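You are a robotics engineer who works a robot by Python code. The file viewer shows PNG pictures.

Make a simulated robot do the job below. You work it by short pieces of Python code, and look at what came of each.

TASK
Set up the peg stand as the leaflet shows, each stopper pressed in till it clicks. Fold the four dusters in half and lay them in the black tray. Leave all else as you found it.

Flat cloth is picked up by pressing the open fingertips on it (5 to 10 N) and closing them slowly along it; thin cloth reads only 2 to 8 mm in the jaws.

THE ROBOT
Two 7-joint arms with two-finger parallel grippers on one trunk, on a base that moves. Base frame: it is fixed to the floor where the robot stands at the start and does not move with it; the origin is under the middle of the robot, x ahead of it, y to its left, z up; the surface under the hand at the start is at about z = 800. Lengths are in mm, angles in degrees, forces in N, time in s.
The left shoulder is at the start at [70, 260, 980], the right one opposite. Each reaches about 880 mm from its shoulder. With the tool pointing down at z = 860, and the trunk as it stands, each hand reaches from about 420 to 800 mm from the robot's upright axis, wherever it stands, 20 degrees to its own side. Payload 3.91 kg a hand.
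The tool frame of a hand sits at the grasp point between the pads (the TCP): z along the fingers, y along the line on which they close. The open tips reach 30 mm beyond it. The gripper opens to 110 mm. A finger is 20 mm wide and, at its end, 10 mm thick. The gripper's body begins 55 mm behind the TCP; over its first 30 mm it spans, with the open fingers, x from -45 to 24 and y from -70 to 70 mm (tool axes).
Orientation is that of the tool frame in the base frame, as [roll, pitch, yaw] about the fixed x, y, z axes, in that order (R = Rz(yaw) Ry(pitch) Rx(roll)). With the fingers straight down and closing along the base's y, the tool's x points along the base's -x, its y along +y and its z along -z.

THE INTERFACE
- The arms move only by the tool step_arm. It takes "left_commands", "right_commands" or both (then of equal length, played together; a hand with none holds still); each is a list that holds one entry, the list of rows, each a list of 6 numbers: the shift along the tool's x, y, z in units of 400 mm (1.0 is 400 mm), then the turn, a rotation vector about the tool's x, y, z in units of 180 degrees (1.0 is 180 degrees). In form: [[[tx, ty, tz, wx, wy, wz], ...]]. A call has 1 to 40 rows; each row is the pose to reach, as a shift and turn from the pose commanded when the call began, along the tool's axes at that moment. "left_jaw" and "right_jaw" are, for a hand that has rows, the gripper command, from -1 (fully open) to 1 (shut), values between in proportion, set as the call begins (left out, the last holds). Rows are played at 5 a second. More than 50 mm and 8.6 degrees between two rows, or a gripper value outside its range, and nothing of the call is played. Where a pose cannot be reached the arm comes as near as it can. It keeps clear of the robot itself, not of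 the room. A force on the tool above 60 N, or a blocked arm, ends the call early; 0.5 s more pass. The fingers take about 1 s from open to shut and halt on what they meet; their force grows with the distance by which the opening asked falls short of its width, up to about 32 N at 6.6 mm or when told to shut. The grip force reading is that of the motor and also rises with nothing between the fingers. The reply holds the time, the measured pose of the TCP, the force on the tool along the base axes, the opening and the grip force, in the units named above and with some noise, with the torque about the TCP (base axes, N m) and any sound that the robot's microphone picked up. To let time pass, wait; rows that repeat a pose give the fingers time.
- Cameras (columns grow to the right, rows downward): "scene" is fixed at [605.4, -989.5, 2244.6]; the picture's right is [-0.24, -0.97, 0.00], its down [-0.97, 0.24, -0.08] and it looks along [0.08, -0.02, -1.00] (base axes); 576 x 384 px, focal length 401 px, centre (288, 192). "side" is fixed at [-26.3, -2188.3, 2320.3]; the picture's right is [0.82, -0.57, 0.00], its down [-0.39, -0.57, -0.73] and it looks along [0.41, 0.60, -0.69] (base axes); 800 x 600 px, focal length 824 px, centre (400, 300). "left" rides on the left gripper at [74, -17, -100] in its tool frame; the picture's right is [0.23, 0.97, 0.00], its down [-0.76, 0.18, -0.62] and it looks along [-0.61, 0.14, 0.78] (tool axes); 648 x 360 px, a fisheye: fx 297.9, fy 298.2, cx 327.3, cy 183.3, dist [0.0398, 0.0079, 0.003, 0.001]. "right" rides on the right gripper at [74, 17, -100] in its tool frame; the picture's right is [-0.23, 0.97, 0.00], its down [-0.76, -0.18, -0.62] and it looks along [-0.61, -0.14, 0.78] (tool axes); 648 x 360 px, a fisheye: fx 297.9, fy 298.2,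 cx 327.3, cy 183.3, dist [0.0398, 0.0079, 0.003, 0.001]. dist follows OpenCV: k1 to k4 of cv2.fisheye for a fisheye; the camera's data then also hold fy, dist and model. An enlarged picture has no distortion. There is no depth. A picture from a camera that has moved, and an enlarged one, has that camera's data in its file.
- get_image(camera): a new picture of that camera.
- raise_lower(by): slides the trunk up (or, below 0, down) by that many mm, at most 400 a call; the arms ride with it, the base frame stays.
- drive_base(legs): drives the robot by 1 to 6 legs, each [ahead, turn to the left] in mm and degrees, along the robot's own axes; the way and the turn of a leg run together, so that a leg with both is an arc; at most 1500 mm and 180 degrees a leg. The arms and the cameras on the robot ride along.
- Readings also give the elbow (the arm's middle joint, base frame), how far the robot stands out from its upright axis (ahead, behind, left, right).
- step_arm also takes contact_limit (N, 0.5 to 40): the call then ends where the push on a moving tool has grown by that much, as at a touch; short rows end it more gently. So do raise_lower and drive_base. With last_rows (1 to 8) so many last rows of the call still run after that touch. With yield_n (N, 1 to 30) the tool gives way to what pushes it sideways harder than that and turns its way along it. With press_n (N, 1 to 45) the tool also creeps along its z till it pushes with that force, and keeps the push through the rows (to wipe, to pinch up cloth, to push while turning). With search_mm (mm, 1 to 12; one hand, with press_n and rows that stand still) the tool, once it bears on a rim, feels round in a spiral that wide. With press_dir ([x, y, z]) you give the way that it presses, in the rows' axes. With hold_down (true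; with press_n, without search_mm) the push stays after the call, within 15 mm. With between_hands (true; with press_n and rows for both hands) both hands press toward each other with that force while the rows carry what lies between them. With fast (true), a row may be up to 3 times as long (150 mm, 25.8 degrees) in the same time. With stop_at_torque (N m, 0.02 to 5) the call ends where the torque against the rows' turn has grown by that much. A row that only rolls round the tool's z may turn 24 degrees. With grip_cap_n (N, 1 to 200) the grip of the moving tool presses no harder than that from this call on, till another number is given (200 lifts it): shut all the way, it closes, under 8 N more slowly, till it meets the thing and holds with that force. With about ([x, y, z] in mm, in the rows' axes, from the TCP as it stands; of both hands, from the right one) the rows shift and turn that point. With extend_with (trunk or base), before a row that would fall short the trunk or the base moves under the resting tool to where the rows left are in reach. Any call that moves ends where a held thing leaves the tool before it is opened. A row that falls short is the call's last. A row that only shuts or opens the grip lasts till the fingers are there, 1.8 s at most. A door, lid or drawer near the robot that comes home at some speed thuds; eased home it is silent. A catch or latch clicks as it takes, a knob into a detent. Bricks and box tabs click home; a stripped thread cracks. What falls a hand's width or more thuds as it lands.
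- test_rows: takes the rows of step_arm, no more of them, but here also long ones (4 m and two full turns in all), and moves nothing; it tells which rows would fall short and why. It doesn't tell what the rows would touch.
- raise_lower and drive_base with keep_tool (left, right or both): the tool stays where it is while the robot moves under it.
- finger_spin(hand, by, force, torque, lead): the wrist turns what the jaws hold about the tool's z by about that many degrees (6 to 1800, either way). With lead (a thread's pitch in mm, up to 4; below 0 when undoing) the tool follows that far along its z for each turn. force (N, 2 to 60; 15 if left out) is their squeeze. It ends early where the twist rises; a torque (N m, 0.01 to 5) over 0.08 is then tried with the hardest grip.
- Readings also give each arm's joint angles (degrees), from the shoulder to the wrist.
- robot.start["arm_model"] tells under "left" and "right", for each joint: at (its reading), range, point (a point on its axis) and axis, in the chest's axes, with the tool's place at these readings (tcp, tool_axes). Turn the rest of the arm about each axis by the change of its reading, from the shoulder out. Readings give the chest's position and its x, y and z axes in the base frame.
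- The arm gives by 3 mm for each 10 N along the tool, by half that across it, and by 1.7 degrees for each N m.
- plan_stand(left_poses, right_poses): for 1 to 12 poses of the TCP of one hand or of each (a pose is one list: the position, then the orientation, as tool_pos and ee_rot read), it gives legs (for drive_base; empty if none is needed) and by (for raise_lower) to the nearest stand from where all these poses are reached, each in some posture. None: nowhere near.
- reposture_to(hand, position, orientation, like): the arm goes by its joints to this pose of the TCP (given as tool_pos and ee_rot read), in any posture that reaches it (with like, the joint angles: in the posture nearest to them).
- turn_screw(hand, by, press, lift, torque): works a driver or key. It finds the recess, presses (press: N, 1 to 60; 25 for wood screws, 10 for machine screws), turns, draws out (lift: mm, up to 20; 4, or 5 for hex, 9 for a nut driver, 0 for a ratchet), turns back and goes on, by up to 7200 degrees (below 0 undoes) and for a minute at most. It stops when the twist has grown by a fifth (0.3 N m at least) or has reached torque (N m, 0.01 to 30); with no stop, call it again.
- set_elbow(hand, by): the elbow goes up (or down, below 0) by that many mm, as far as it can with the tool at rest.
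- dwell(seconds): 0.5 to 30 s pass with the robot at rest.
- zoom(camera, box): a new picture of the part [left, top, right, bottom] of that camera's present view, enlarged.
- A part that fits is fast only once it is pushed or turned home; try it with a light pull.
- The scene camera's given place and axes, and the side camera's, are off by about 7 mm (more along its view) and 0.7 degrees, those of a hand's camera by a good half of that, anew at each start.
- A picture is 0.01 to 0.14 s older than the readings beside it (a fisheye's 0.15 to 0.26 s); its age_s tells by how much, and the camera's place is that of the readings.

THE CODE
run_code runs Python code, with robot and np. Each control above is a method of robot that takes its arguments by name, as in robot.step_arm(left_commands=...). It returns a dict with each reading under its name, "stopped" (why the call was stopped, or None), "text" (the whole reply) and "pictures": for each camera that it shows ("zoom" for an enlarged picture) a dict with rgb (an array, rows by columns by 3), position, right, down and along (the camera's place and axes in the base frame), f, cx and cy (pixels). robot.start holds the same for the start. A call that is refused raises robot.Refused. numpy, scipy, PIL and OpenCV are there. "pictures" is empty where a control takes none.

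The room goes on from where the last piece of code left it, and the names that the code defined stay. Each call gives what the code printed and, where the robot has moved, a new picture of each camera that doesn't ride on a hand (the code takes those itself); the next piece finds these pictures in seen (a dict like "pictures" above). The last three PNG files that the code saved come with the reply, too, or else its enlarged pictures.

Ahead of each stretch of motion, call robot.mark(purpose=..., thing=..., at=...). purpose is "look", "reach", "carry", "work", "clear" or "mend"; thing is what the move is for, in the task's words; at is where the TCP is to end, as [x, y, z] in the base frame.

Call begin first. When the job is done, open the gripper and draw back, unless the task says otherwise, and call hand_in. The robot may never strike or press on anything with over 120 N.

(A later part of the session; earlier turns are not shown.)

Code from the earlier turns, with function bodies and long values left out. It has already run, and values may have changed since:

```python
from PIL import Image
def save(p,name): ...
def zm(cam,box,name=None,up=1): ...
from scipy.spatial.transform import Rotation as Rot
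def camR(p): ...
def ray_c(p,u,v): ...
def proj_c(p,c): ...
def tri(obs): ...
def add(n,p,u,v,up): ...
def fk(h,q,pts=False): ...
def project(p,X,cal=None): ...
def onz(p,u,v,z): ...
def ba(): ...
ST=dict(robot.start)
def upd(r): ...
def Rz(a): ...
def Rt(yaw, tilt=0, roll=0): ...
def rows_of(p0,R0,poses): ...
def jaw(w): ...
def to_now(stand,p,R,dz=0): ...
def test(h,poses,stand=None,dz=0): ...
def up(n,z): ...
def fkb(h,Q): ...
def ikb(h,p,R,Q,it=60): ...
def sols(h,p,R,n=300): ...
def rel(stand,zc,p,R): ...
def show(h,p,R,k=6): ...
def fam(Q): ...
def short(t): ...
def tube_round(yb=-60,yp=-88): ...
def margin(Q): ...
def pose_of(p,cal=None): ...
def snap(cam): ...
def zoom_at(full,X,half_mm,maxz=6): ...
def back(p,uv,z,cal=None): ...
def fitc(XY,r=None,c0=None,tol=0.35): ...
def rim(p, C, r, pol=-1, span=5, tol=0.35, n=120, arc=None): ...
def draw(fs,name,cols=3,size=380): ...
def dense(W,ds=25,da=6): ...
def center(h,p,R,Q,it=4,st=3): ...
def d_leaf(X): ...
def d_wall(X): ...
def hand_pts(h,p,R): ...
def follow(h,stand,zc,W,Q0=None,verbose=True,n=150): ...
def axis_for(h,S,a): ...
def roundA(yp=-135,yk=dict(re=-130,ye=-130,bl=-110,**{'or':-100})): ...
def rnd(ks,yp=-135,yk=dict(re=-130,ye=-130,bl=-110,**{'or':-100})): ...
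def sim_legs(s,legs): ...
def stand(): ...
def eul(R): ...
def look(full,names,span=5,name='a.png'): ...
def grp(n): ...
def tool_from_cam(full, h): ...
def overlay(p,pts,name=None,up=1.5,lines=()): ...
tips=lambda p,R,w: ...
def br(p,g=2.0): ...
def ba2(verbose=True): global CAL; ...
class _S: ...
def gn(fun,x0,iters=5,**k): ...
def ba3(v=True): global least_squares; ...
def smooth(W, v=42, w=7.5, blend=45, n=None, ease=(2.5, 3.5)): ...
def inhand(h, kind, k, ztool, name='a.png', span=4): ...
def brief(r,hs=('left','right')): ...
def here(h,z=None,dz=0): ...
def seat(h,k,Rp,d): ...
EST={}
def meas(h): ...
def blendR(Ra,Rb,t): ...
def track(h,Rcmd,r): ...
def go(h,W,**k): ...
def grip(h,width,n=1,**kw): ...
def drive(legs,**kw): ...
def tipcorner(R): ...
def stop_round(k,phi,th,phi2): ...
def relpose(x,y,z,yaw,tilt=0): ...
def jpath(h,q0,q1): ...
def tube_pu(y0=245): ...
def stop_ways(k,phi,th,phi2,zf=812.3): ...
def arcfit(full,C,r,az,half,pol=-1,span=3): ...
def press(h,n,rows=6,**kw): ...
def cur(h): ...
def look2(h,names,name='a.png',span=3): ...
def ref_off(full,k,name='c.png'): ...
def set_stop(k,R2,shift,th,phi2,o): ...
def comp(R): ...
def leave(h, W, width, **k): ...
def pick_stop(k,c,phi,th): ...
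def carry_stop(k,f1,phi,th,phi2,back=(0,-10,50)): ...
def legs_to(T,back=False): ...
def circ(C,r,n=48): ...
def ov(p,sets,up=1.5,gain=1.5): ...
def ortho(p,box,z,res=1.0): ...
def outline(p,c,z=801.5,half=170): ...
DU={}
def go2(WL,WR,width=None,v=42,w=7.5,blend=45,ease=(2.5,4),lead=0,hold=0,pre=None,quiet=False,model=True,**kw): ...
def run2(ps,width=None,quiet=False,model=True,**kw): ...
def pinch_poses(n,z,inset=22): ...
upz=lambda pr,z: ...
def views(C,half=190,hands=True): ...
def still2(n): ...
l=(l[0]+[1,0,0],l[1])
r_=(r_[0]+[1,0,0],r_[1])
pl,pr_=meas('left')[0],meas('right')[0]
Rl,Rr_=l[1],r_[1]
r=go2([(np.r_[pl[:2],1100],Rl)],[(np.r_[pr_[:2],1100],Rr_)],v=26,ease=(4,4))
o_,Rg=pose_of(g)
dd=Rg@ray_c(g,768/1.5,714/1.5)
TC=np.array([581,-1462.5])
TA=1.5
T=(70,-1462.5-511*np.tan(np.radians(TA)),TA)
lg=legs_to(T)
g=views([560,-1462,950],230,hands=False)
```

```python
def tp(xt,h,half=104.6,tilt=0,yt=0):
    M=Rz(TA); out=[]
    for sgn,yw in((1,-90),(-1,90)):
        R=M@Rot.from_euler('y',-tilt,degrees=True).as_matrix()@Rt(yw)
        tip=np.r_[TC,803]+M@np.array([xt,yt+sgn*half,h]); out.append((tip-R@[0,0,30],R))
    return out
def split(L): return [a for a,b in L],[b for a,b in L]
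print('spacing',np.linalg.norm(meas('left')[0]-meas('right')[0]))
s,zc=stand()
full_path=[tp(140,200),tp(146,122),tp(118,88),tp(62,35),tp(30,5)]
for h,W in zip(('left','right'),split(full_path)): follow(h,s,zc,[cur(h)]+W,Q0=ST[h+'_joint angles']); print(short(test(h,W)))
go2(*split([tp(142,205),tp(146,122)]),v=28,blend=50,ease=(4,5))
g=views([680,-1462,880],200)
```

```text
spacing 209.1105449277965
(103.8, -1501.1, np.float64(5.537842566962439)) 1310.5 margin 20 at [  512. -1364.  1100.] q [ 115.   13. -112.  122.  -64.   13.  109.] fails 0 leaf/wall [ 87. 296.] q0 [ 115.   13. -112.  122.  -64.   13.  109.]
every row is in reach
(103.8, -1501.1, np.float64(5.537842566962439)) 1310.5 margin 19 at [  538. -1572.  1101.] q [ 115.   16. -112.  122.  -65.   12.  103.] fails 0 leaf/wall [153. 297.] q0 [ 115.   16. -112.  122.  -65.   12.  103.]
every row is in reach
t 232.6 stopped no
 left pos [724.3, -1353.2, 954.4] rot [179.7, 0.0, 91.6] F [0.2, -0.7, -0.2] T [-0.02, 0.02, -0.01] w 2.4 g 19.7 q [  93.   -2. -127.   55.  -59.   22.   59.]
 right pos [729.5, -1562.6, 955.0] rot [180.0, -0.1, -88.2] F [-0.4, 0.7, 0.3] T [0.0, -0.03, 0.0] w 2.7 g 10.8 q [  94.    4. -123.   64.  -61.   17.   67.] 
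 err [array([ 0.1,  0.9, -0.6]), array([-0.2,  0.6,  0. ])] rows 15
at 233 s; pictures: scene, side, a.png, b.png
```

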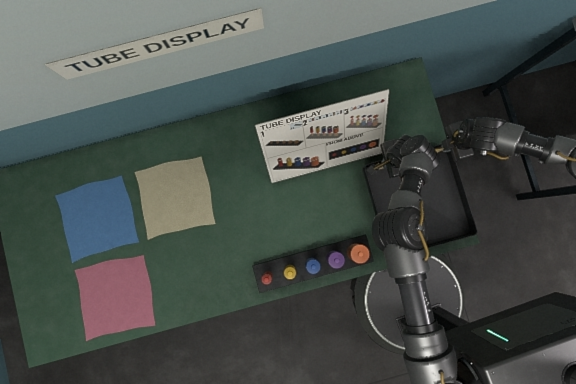

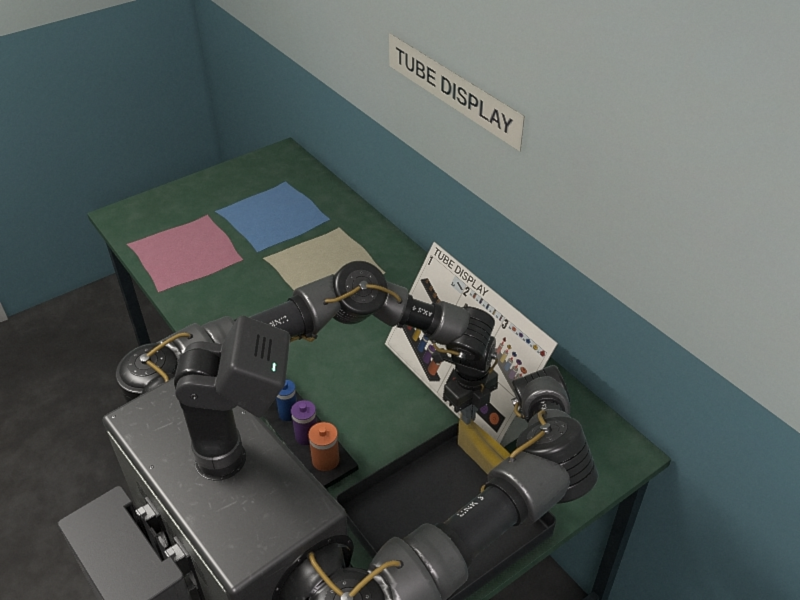

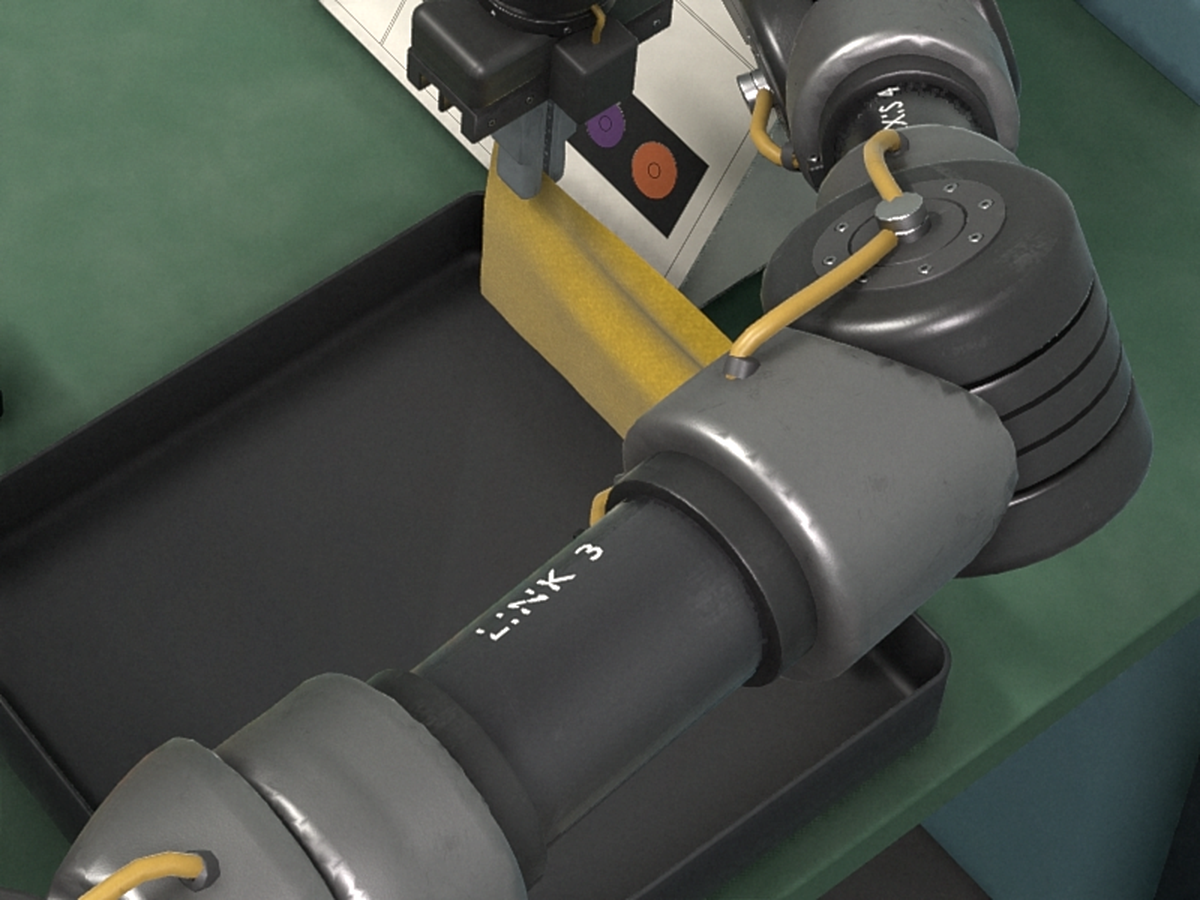

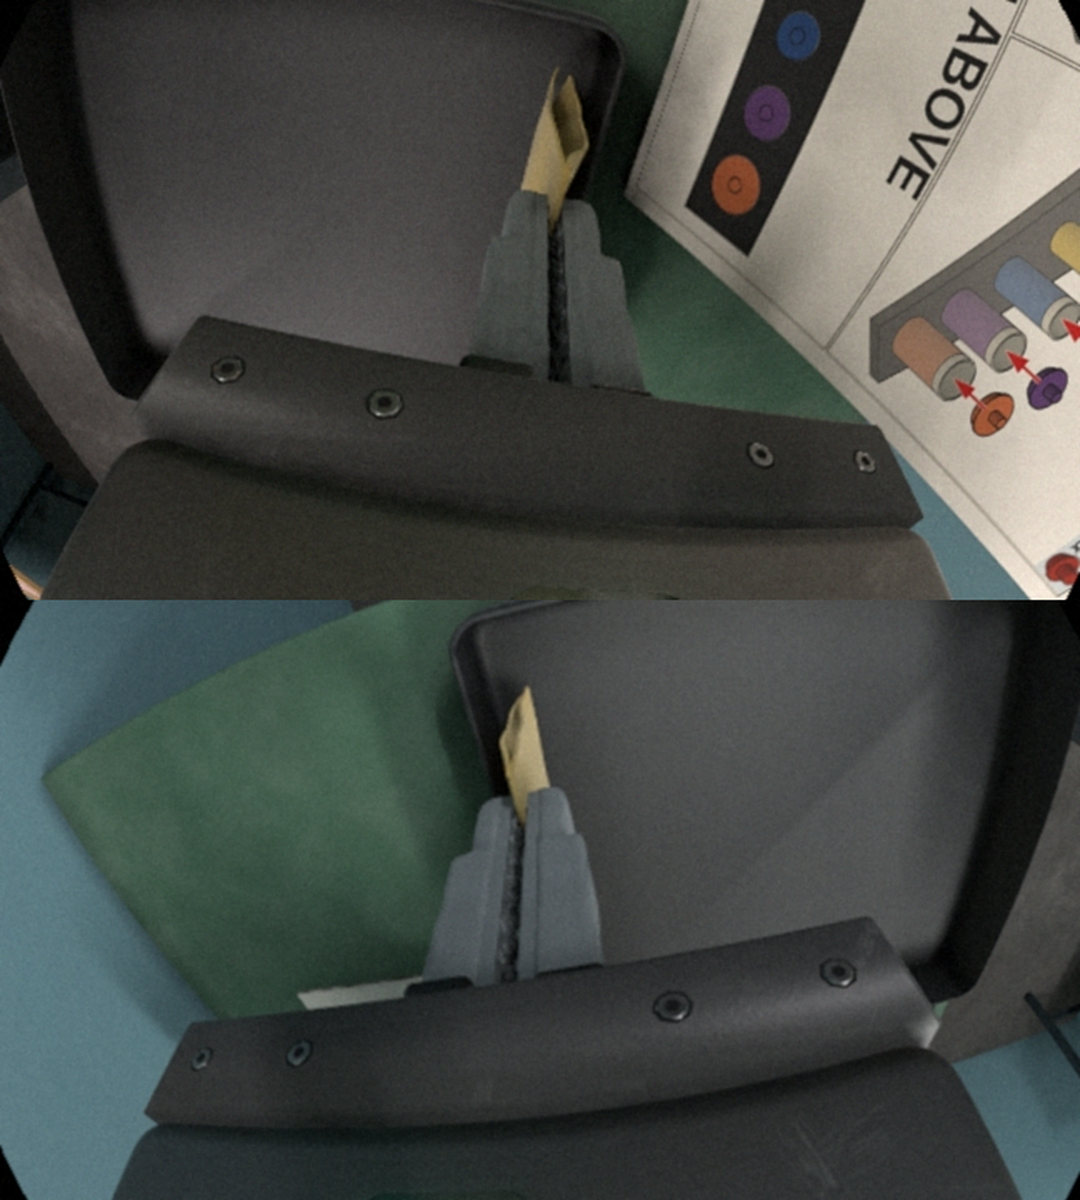

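```python
go2(*split([tp(140,103),tp(105,78),tp(58,28),tp(28,6)]),v=13,blend=20,ease=(2,3))
g=views([660,-1462,830],200)
```

```text
t 236.4 stopped no
 left pos [605.9, -1357.5, 840.0] rot [-179.9, -0.1, 91.6] F [0.4, -0.3, 0.7] T [0.03, 0.0, 0.0] w 2.4 g 19.6 q [  83.    5. -125.   80.  -54.   -1.   72.]
 right pos [611.9, -1565.8, 838.9] rot [-180.0, -0.1, -88.7] F [-0.1, 0.1, 0.7] T [0.01, -0.04, -0.01] w 2.7 g 10.3 q [  82.    9. -124.   85.  -55.   -5.   81.] 
 err [array([-0.4, -0.3,  1. ]), array([ 0.2,  0.5, -0.1])] rows 15
at 236 s; pictures: scene, side, a.png, b.png
```

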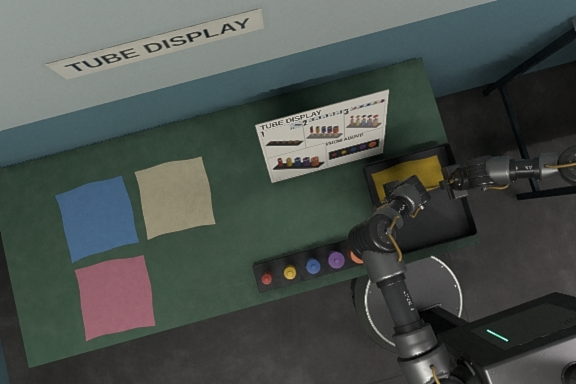

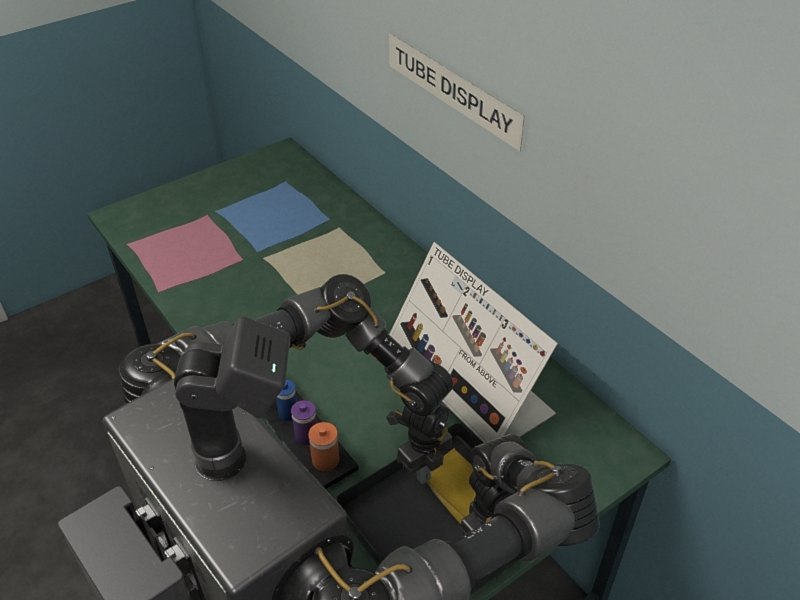

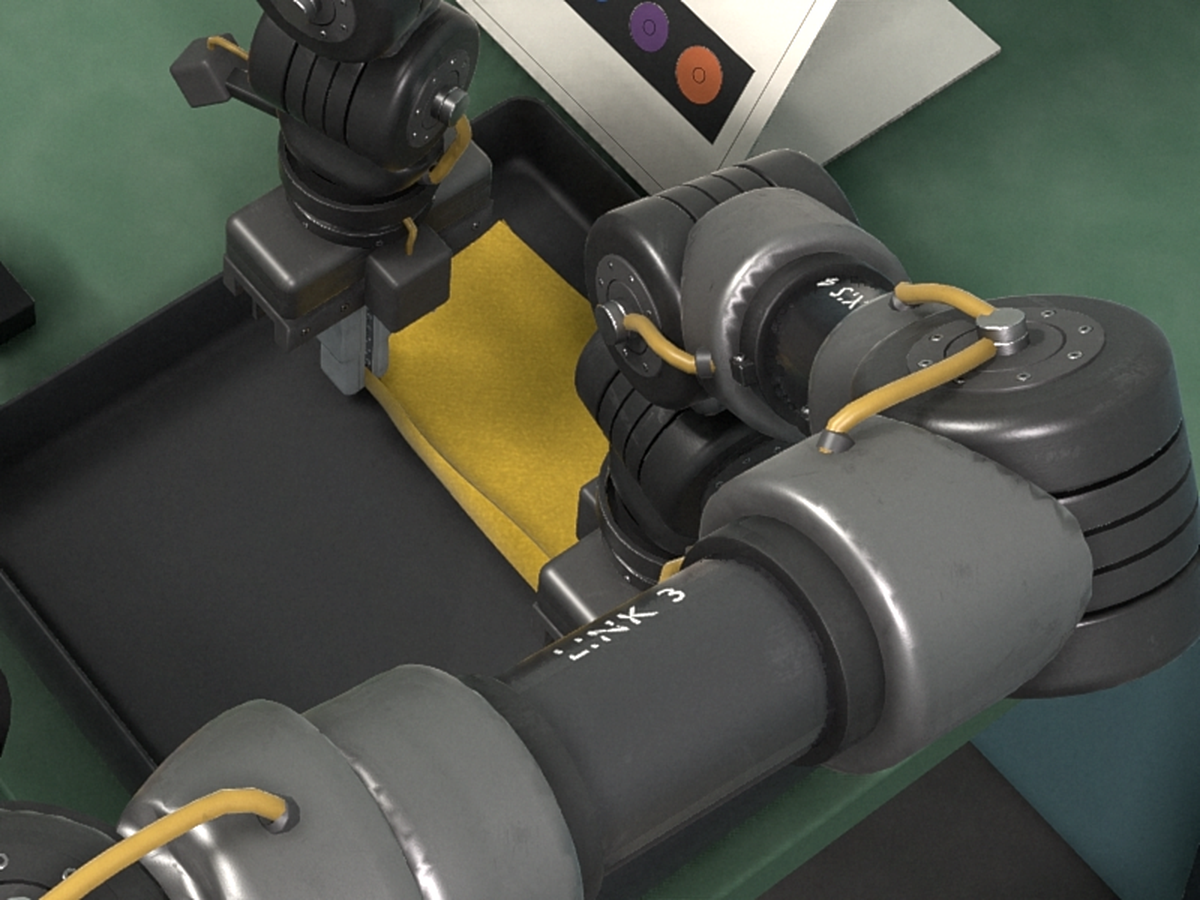

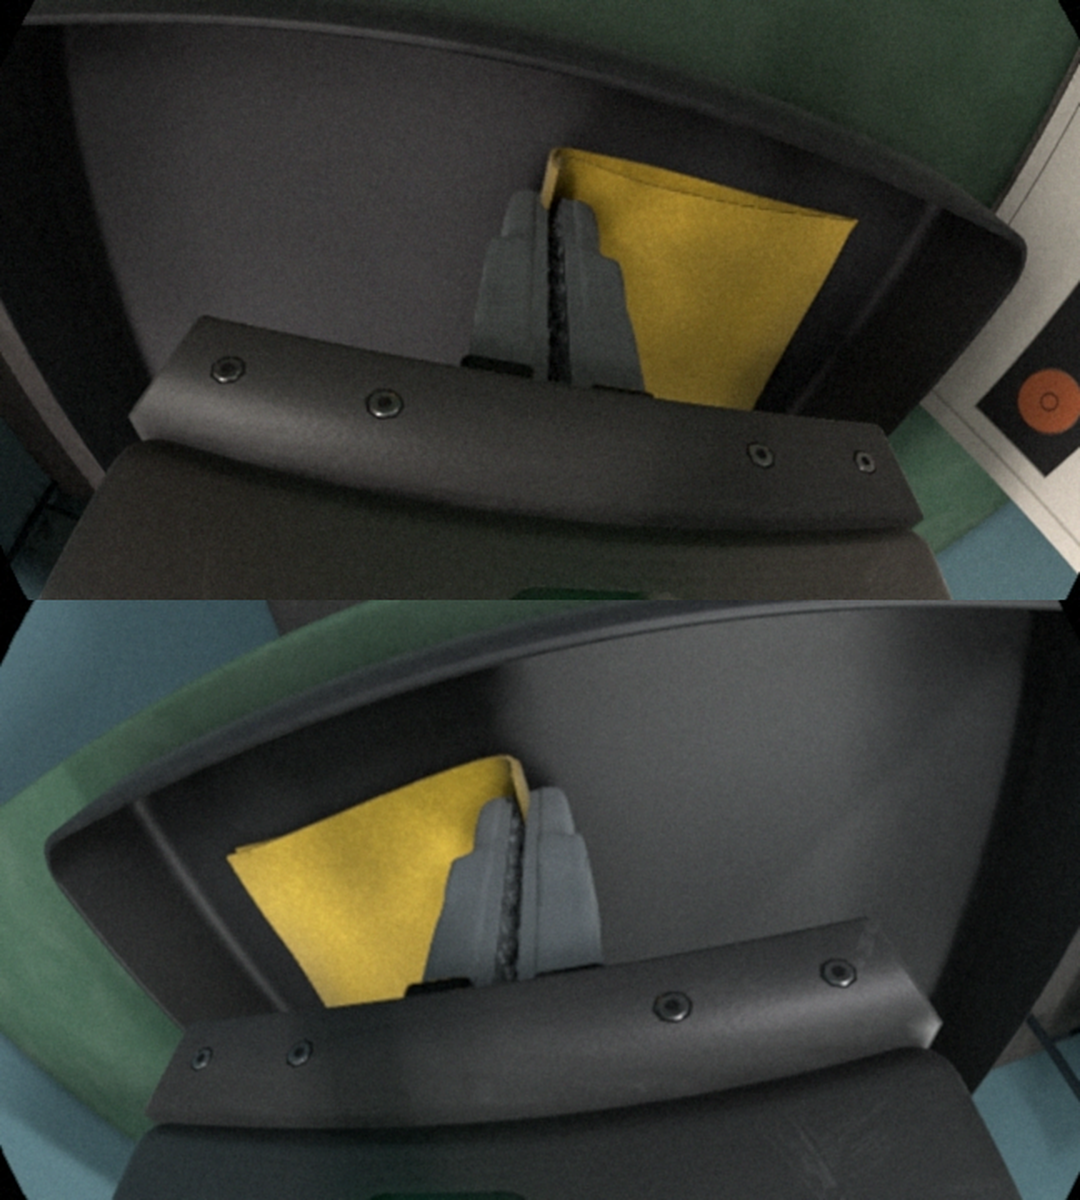

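```python
robot.mark(purpose='clear',thing='yellow duster',at=[560,-1567,1010])
go2(*split([tp(-12,7),tp(-30,90)]),width=46,v=14,blend=10,lead=1,ease=(2,2))
g=views([660,-1462,830],200)
```

```text
t 239.9 stopped no
 left pos [548.6, -1358.6, 922.5] rot [-179.9, -0.1, 91.6] F [0.1, -0.2, 0.0] T [0.02, 0.03, 0.01] w 46.6 g 0.0 q [  91.   10. -120.  103.  -61.   -5.   87.]
 right pos [553.6, -1568.8, 923.1] rot [-180.0, -0.1, -88.7] F [-0.3, 0.0, 0.2] T [0.01, -0.03, 0.0] w 46.2 g 0.1 q [  91.   12. -120.  108.  -62.   -8.   97.] 
 err [array([ 0.3,  0.1, -0.5]), array([-0.1, -1. ,  0.1])] rows 11
at 240 s; pictures: scene, side, a.png, b.png
```

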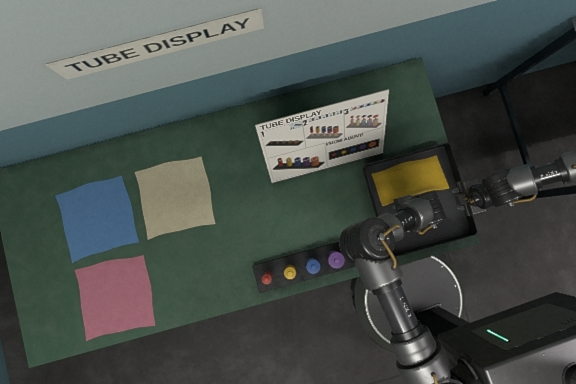

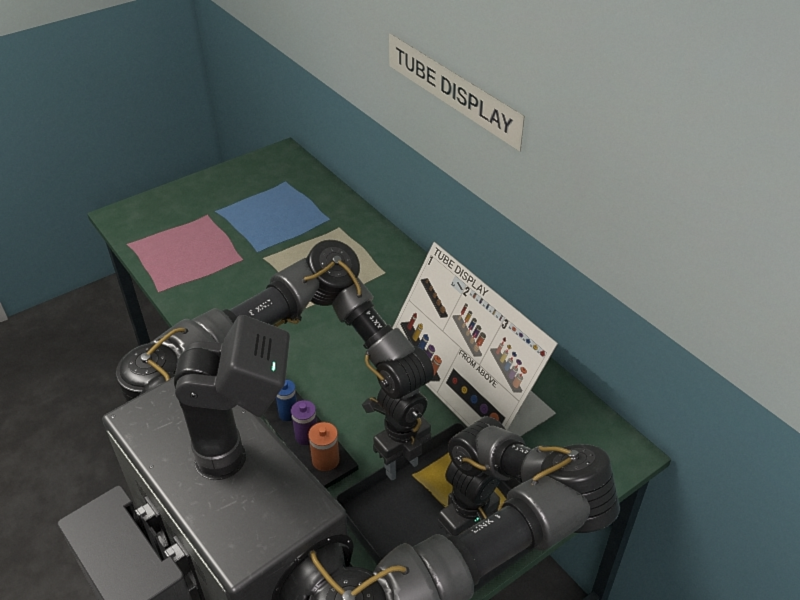

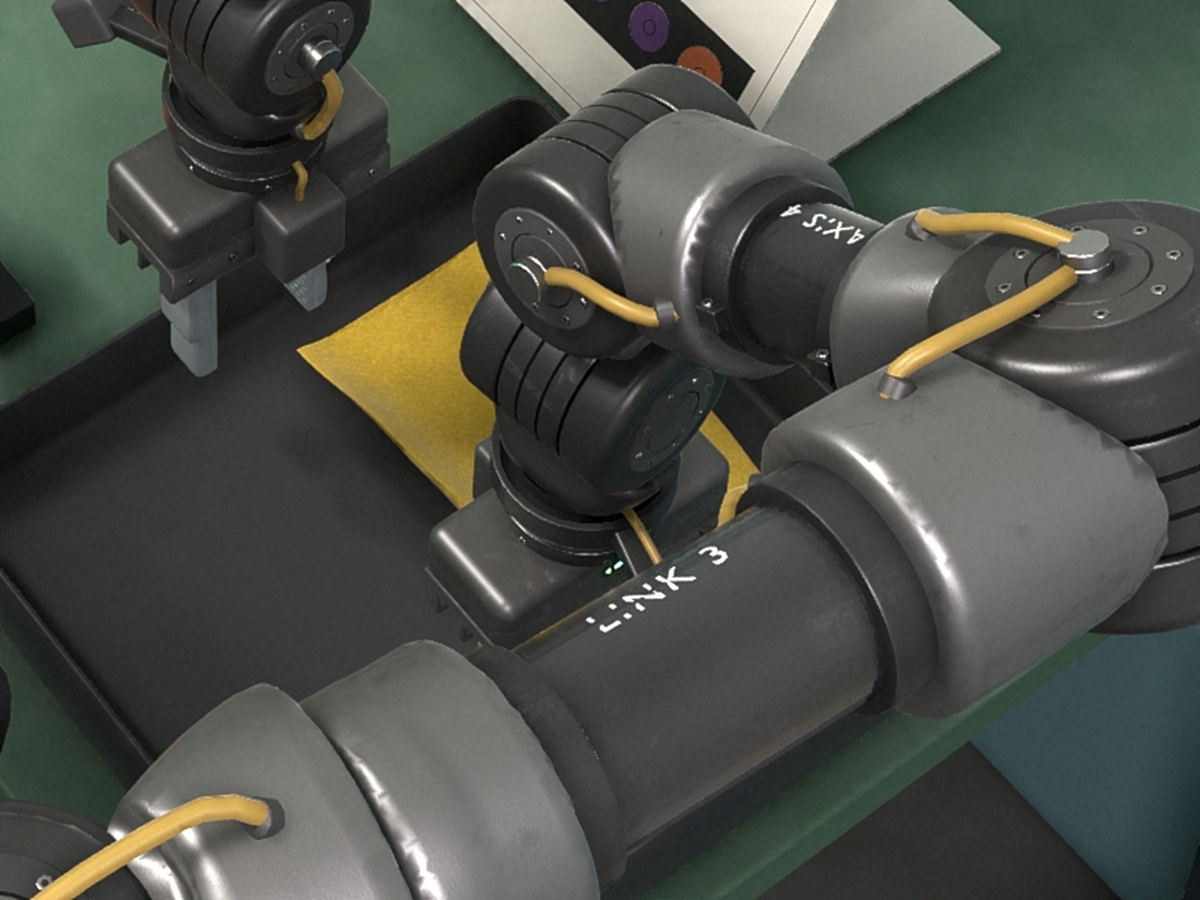

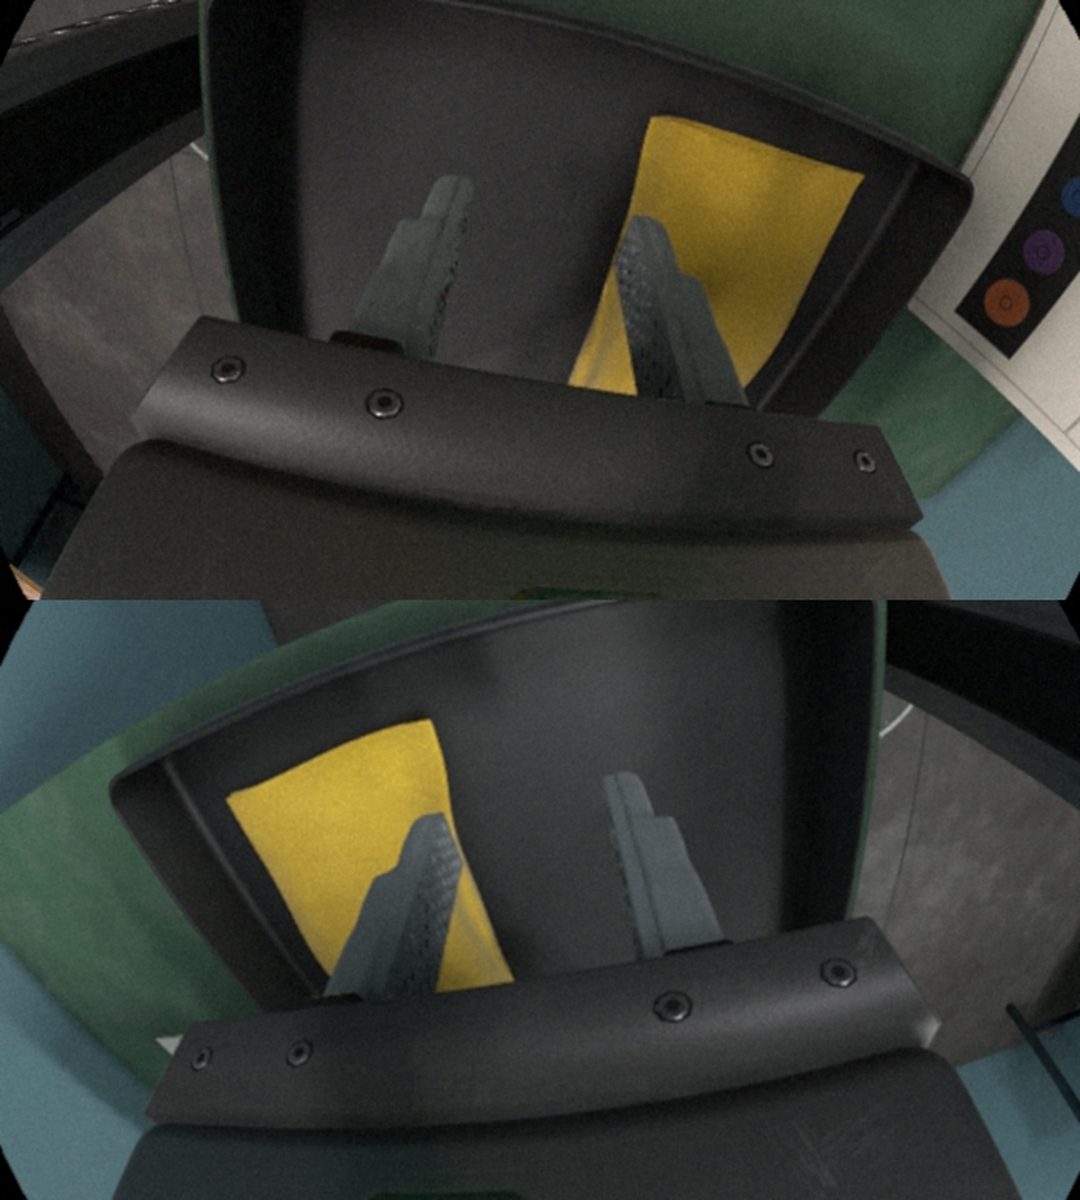

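```python
def goto(T,back=False):
    w=lambda a:(a+180)%360-180
    def az_d():
        s0=stand()[0]; az=np.degrees(np.arctan2(T[1]-s0[1],T[0]-s0[0])); d=np.hypot(T[0]-s0[0],T[1]-s0[1])
        return (w(az-180-s0[2]),-d) if back else (w(az-s0[2]),d)
    def dq(legs):
        a0=stand()[0][2]; r=upd(robot.drive_base(legs=[[round(float(a),1),round(float(b),1)] for a,b in legs])); da=stand()[0][2]-a0
        for h in list(EST): EST[h]=blendR(Rz(da)@EST[h],meas(h)[1],0.5)
        print(' leg',np.round(legs,1).tolist(),'->',r['robot x, y, heading'],r['stopped'],r.get('heard',''),r['left_width'],r['right_width']); assert not r['stopped']; return r
    a,d=az_d(); dq([[0,a]])
    a,d=az_d(); dq([[d,2*a]])
    return dq([[0,w(T[2]-stand()[0][2])]])
def pair_rel(x,z,half=104.6): return relpose(x,half,z,-90),relpose(x,-half,z,90)
a,b=pair_rel(520,1000)
robot.mark(purpose='reach',thing='beige duster',at=[795,-723,831])
go2([a],[b],v=30)
d=DU['be']; mid=(d['L']+d['R'])/2; ang=np.degrees(np.arctan2(d['w'][1],d['w'][0]))
goto((*(mid-600*d['w']),ang),back=True)
def tray_pic(name='c.png'):
    TZ=zoom_at(snap('scene'),np.array([580,-1465,820.]),235); im,xs,ys=ortho(TZ,(380,780,-1660,-1270),805,0.4); Image.fromarray(np.clip(im*1.6,0,255).astype(np.uint8)).save(name)
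    g=zoom_at(snap('side'),np.array([580,-1465,810.]),170); Image.fromarray(br(g,1.4)).resize((1200,900),Image.LANCZOS).save('a.png')
tray_pic()
```

```text
t 241.9 stopped no
 left pos [611.2, -1346.1, 999.9] rot [-179.8, 0.0, 95.6] F [0.0, -0.2, -0.3] T [0.01, 0.01, 0.0] w 46.6 g 0.1 q [  99.   12. -116.   95.  -65.    7.   83.]
 right pos [631.8, -1554.3, 1000.1] rot [180.0, 0.1, -84.6] F [-0.6, -0.1, 0.1] T [0.01, -0.06, -0.01] w 46.2 g 0.1 q [ 100.   11. -116.   95.  -65.    7.   83.] 
 err [array([-0.2,  0.4, -0.1]), array([0.4, 0.4, 0.1])] rows 6
 leg [[0.0, -101.4]] -> [103.7, -1499.8, -95.6] None  46.6 46.2
 leg [[-893.8, -0.7]] -> [197.1, -623.5, -96.9] None  46.6 46.2
 leg [[0.0, 96.2]] -> [196.1, -617.8, -1.0] None  46.6 46.2
at 257 s; pictures: scene, side, c.png, a.png
```

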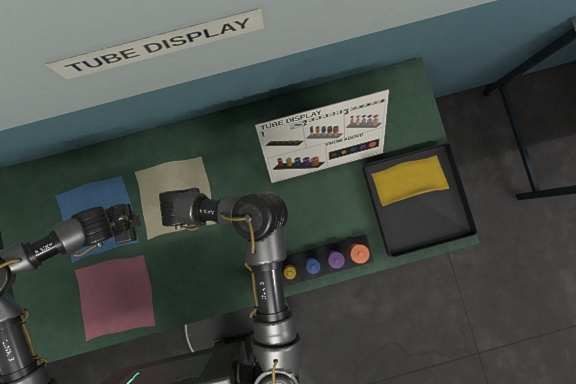

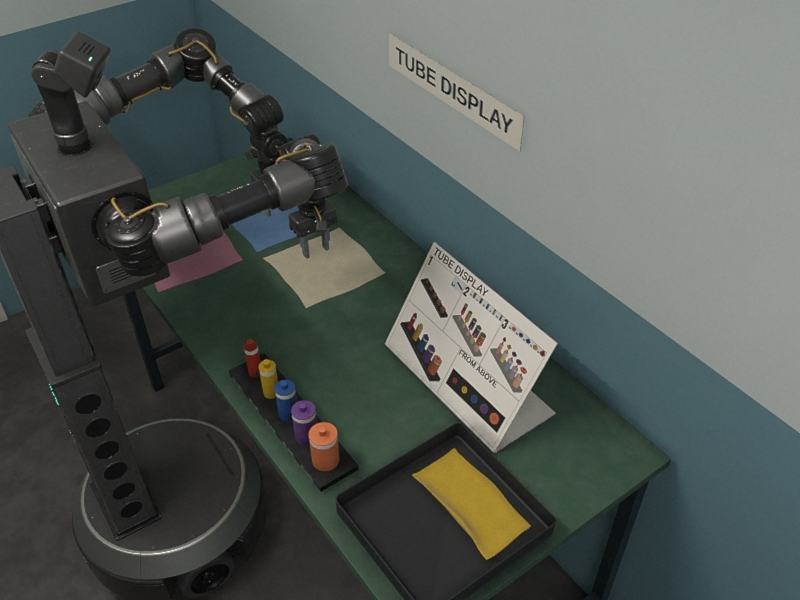

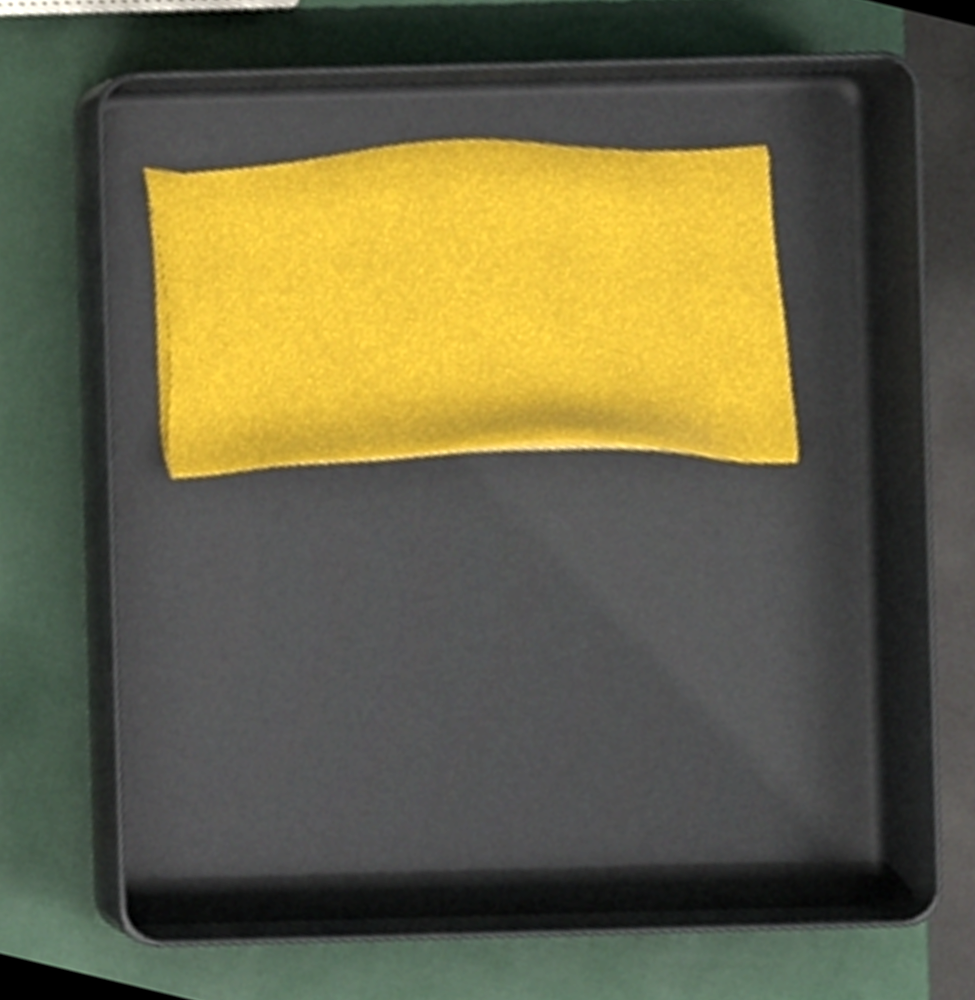

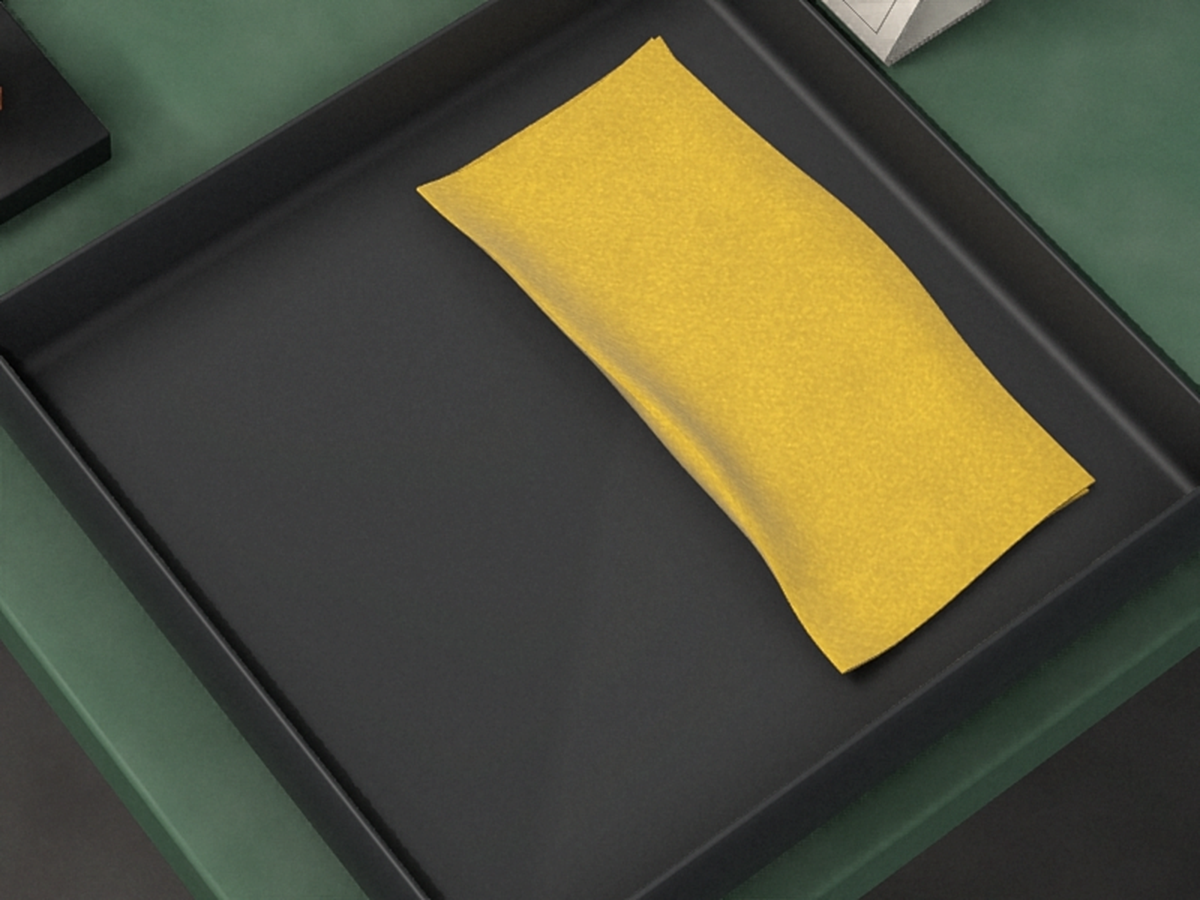

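```python
NAME=dict(ye='yellow',be='beige',pk='pink',bl='blue')
def pinch_lift(n,xrel=470):
    l,r_=pinch_poses(n,833); l=(l[0]+[1,0,0],l[1]); r_=(r_[0]+[1,0,0],r_[1]); s,zc=stand()
    for h,q in(('left',l),('right',r_)): follow(h,s,zc,[cur(h),upz(q,900),upz(q,828),upz(q,960)],Q0=ST[h+'_joint angles'])
    robot.mark(purpose='reach',thing=NAME[n]+' duster',at=upz(r_,831)[0].round().tolist())
    go2([upz(l,895),upz(l,843)],[upz(r_,895),upz(r_,843)],width=46,v=38,blend=35,ease=(2.5,4))
    go2([l],[r_],v=5,ease=(1,2),hold=2,press_n=7)
    robot.mark(purpose='work',thing=NAME[n]+' duster',at=r_[0].round().tolist())
    r=upd(robot.step_arm(**still2(6),left_jaw=1,right_jaw=1,press_n=7,grip_cap_n=30)); brief(r)
    assert 1.5<r['left_width']<8 and 1.5<r['right_width']<8
    pl,pr_=meas('left')[0],meas('right')[0]; mid=(pl+pr_)/2; ax=Rz(s[2])[:,0]; sh=(xrel-(mid-[s[0],s[1],0])@ax)*ax if xrel else np.zeros(3)
    robot.mark(purpose='work',thing=NAME[n]+' duster',at=(np.r_[pr_[:2],1100]+sh).round().tolist())
    go2([(np.r_[pl[:2],990],l[1]),(np.r_[pl[:2],1100]+sh,l[1])],[(np.r_[pr_[:2],990],r_[1]),(np.r_[pr_[:2],1100]+sh,r_[1])],v=26,blend=40,ease=(4,4))
    print('spacing',np.linalg.norm(meas('left')[0]-meas('right')[0]))
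    return views(np.r_[(mid+sh)[:2],1000],170)
g=pinch_lift('be')
```

```text
(198.7, -618.6, np.float64(-0.9511176860393985)) 1312.1 margin 22 at [ 720. -522. 1000.] q [ 101.   11. -119.   96.  -62.    9.   85.] fails 0 leaf/wall [402. 196.] q0 [ 101.   11. -119.   96.  -62.    9.   85.]
(198.7, -618.6, np.float64(-0.9511176860393985)) 1312.1 margin 21 at [ 796. -723.  828.] q [  76.   -2. -118.   46.  -60.    8.   53.] fails 0 leaf/wall [151. 204.] q0 [ 101.   10. -120.   96.  -61.    8.   85.]
t 259.0 stopped no
 left pos [797.9, -512.0, 843.0] rot [-179.9, 0.1, 89.6] F [0.1, -0.3, 0.0] T [0.03, 0.02, 0.0] w 46.6 g 0.0 q [  81.    1. -127.   56.  -53.   12.   62.]
 right pos [795.5, -722.9, 842.8] rot [-179.9, 0.0, -90.5] F [-0.3, -0.1, 0.2] T [0.02, -0.02, -0.01] w 46.2 g 0.1 q [  80.   -2. -126.   52.  -55.   13.   61.] 
 err [array([-0.1,  0.4,  0. ]), array([-0.4,  0.1, -0.2])] rows 8
t 260.3 stopped no
 left pos [798.1, -512.3, 831.6] rot [-180.0, 0.0, 89.6] F [-1.0, 0.2, 9.0] T [0.08, 0.04, 0.0] w 46.6 g 0.0 q [  80.    0. -128.   53.  -53.   13.   61.]
 right pos [795.9, -722.6, 831.5] rot [-179.8, -0.1, -90.5] F [0.6, -0.6, 9.5] T [-0.04, 0.06, 0.0] w 46.2 g 0.0 q [  79.   -3. -127.   49.  -54.   14.   59.] {'left_mean force': [-0.25, 0.34, 10.44], 'right_mean force': [1.16, -0.49, 10.8]}
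 err [array([ 0.1,  0.1, -1.4]), array([-0. ,  0.4, -1.5])] rows 5
t 266.5 stopped no
 left pos [797.8, -513.1, 831.5] rot [179.7, -0.2, 89.4] F [-1.5, 0.1, 9.0] T [0.06, 0.09, 0.01] w 2.7 g 8.8 q [  80.    0. -128.   53.  -53.   12.   61.]
 right pos [795.3, -721.9, 831.6] rot [-179.9, -0.3, -90.5] F [-1.8, -0.3, 5.7] T [-0.01, 0.02, -0.02] w 2.7 g 14.6 q [  79.   -3. -127.   49.  -55.   14.   59.] {'left_mean force': [-0.49, -0.04, 6.94], 'right_mean force': [-2.3, -0.36, 7.05]}
t 270.4 stopped no
 left pos [670.2, -510.3, 1100.5] rot [179.9, -0.1, 89.4] F [0.1, -1.4, -0.2] T [-0.02, 0.03, 0.0] w 2.7 g 7.8 q [ 112.   16. -111.  112.  -68.   14.   95.]
 right pos [668.8, -720.9, 1098.9] rot [179.8, 0.0, -90.5] F [-0.1, 1.2, 0.1] T [0.04, 0.0, -0.01] w 2.7 g 14.2 q [ 110.   13. -108.  110.  -71.   14.   95.] 
 err [array([0.1, 0.7, 0.5]), array([ 1.2, -1.1, -1.1])] rows 16
spacing 210.61073097067012
at 272 s; pictures: scene, side, a.png, b.png
```

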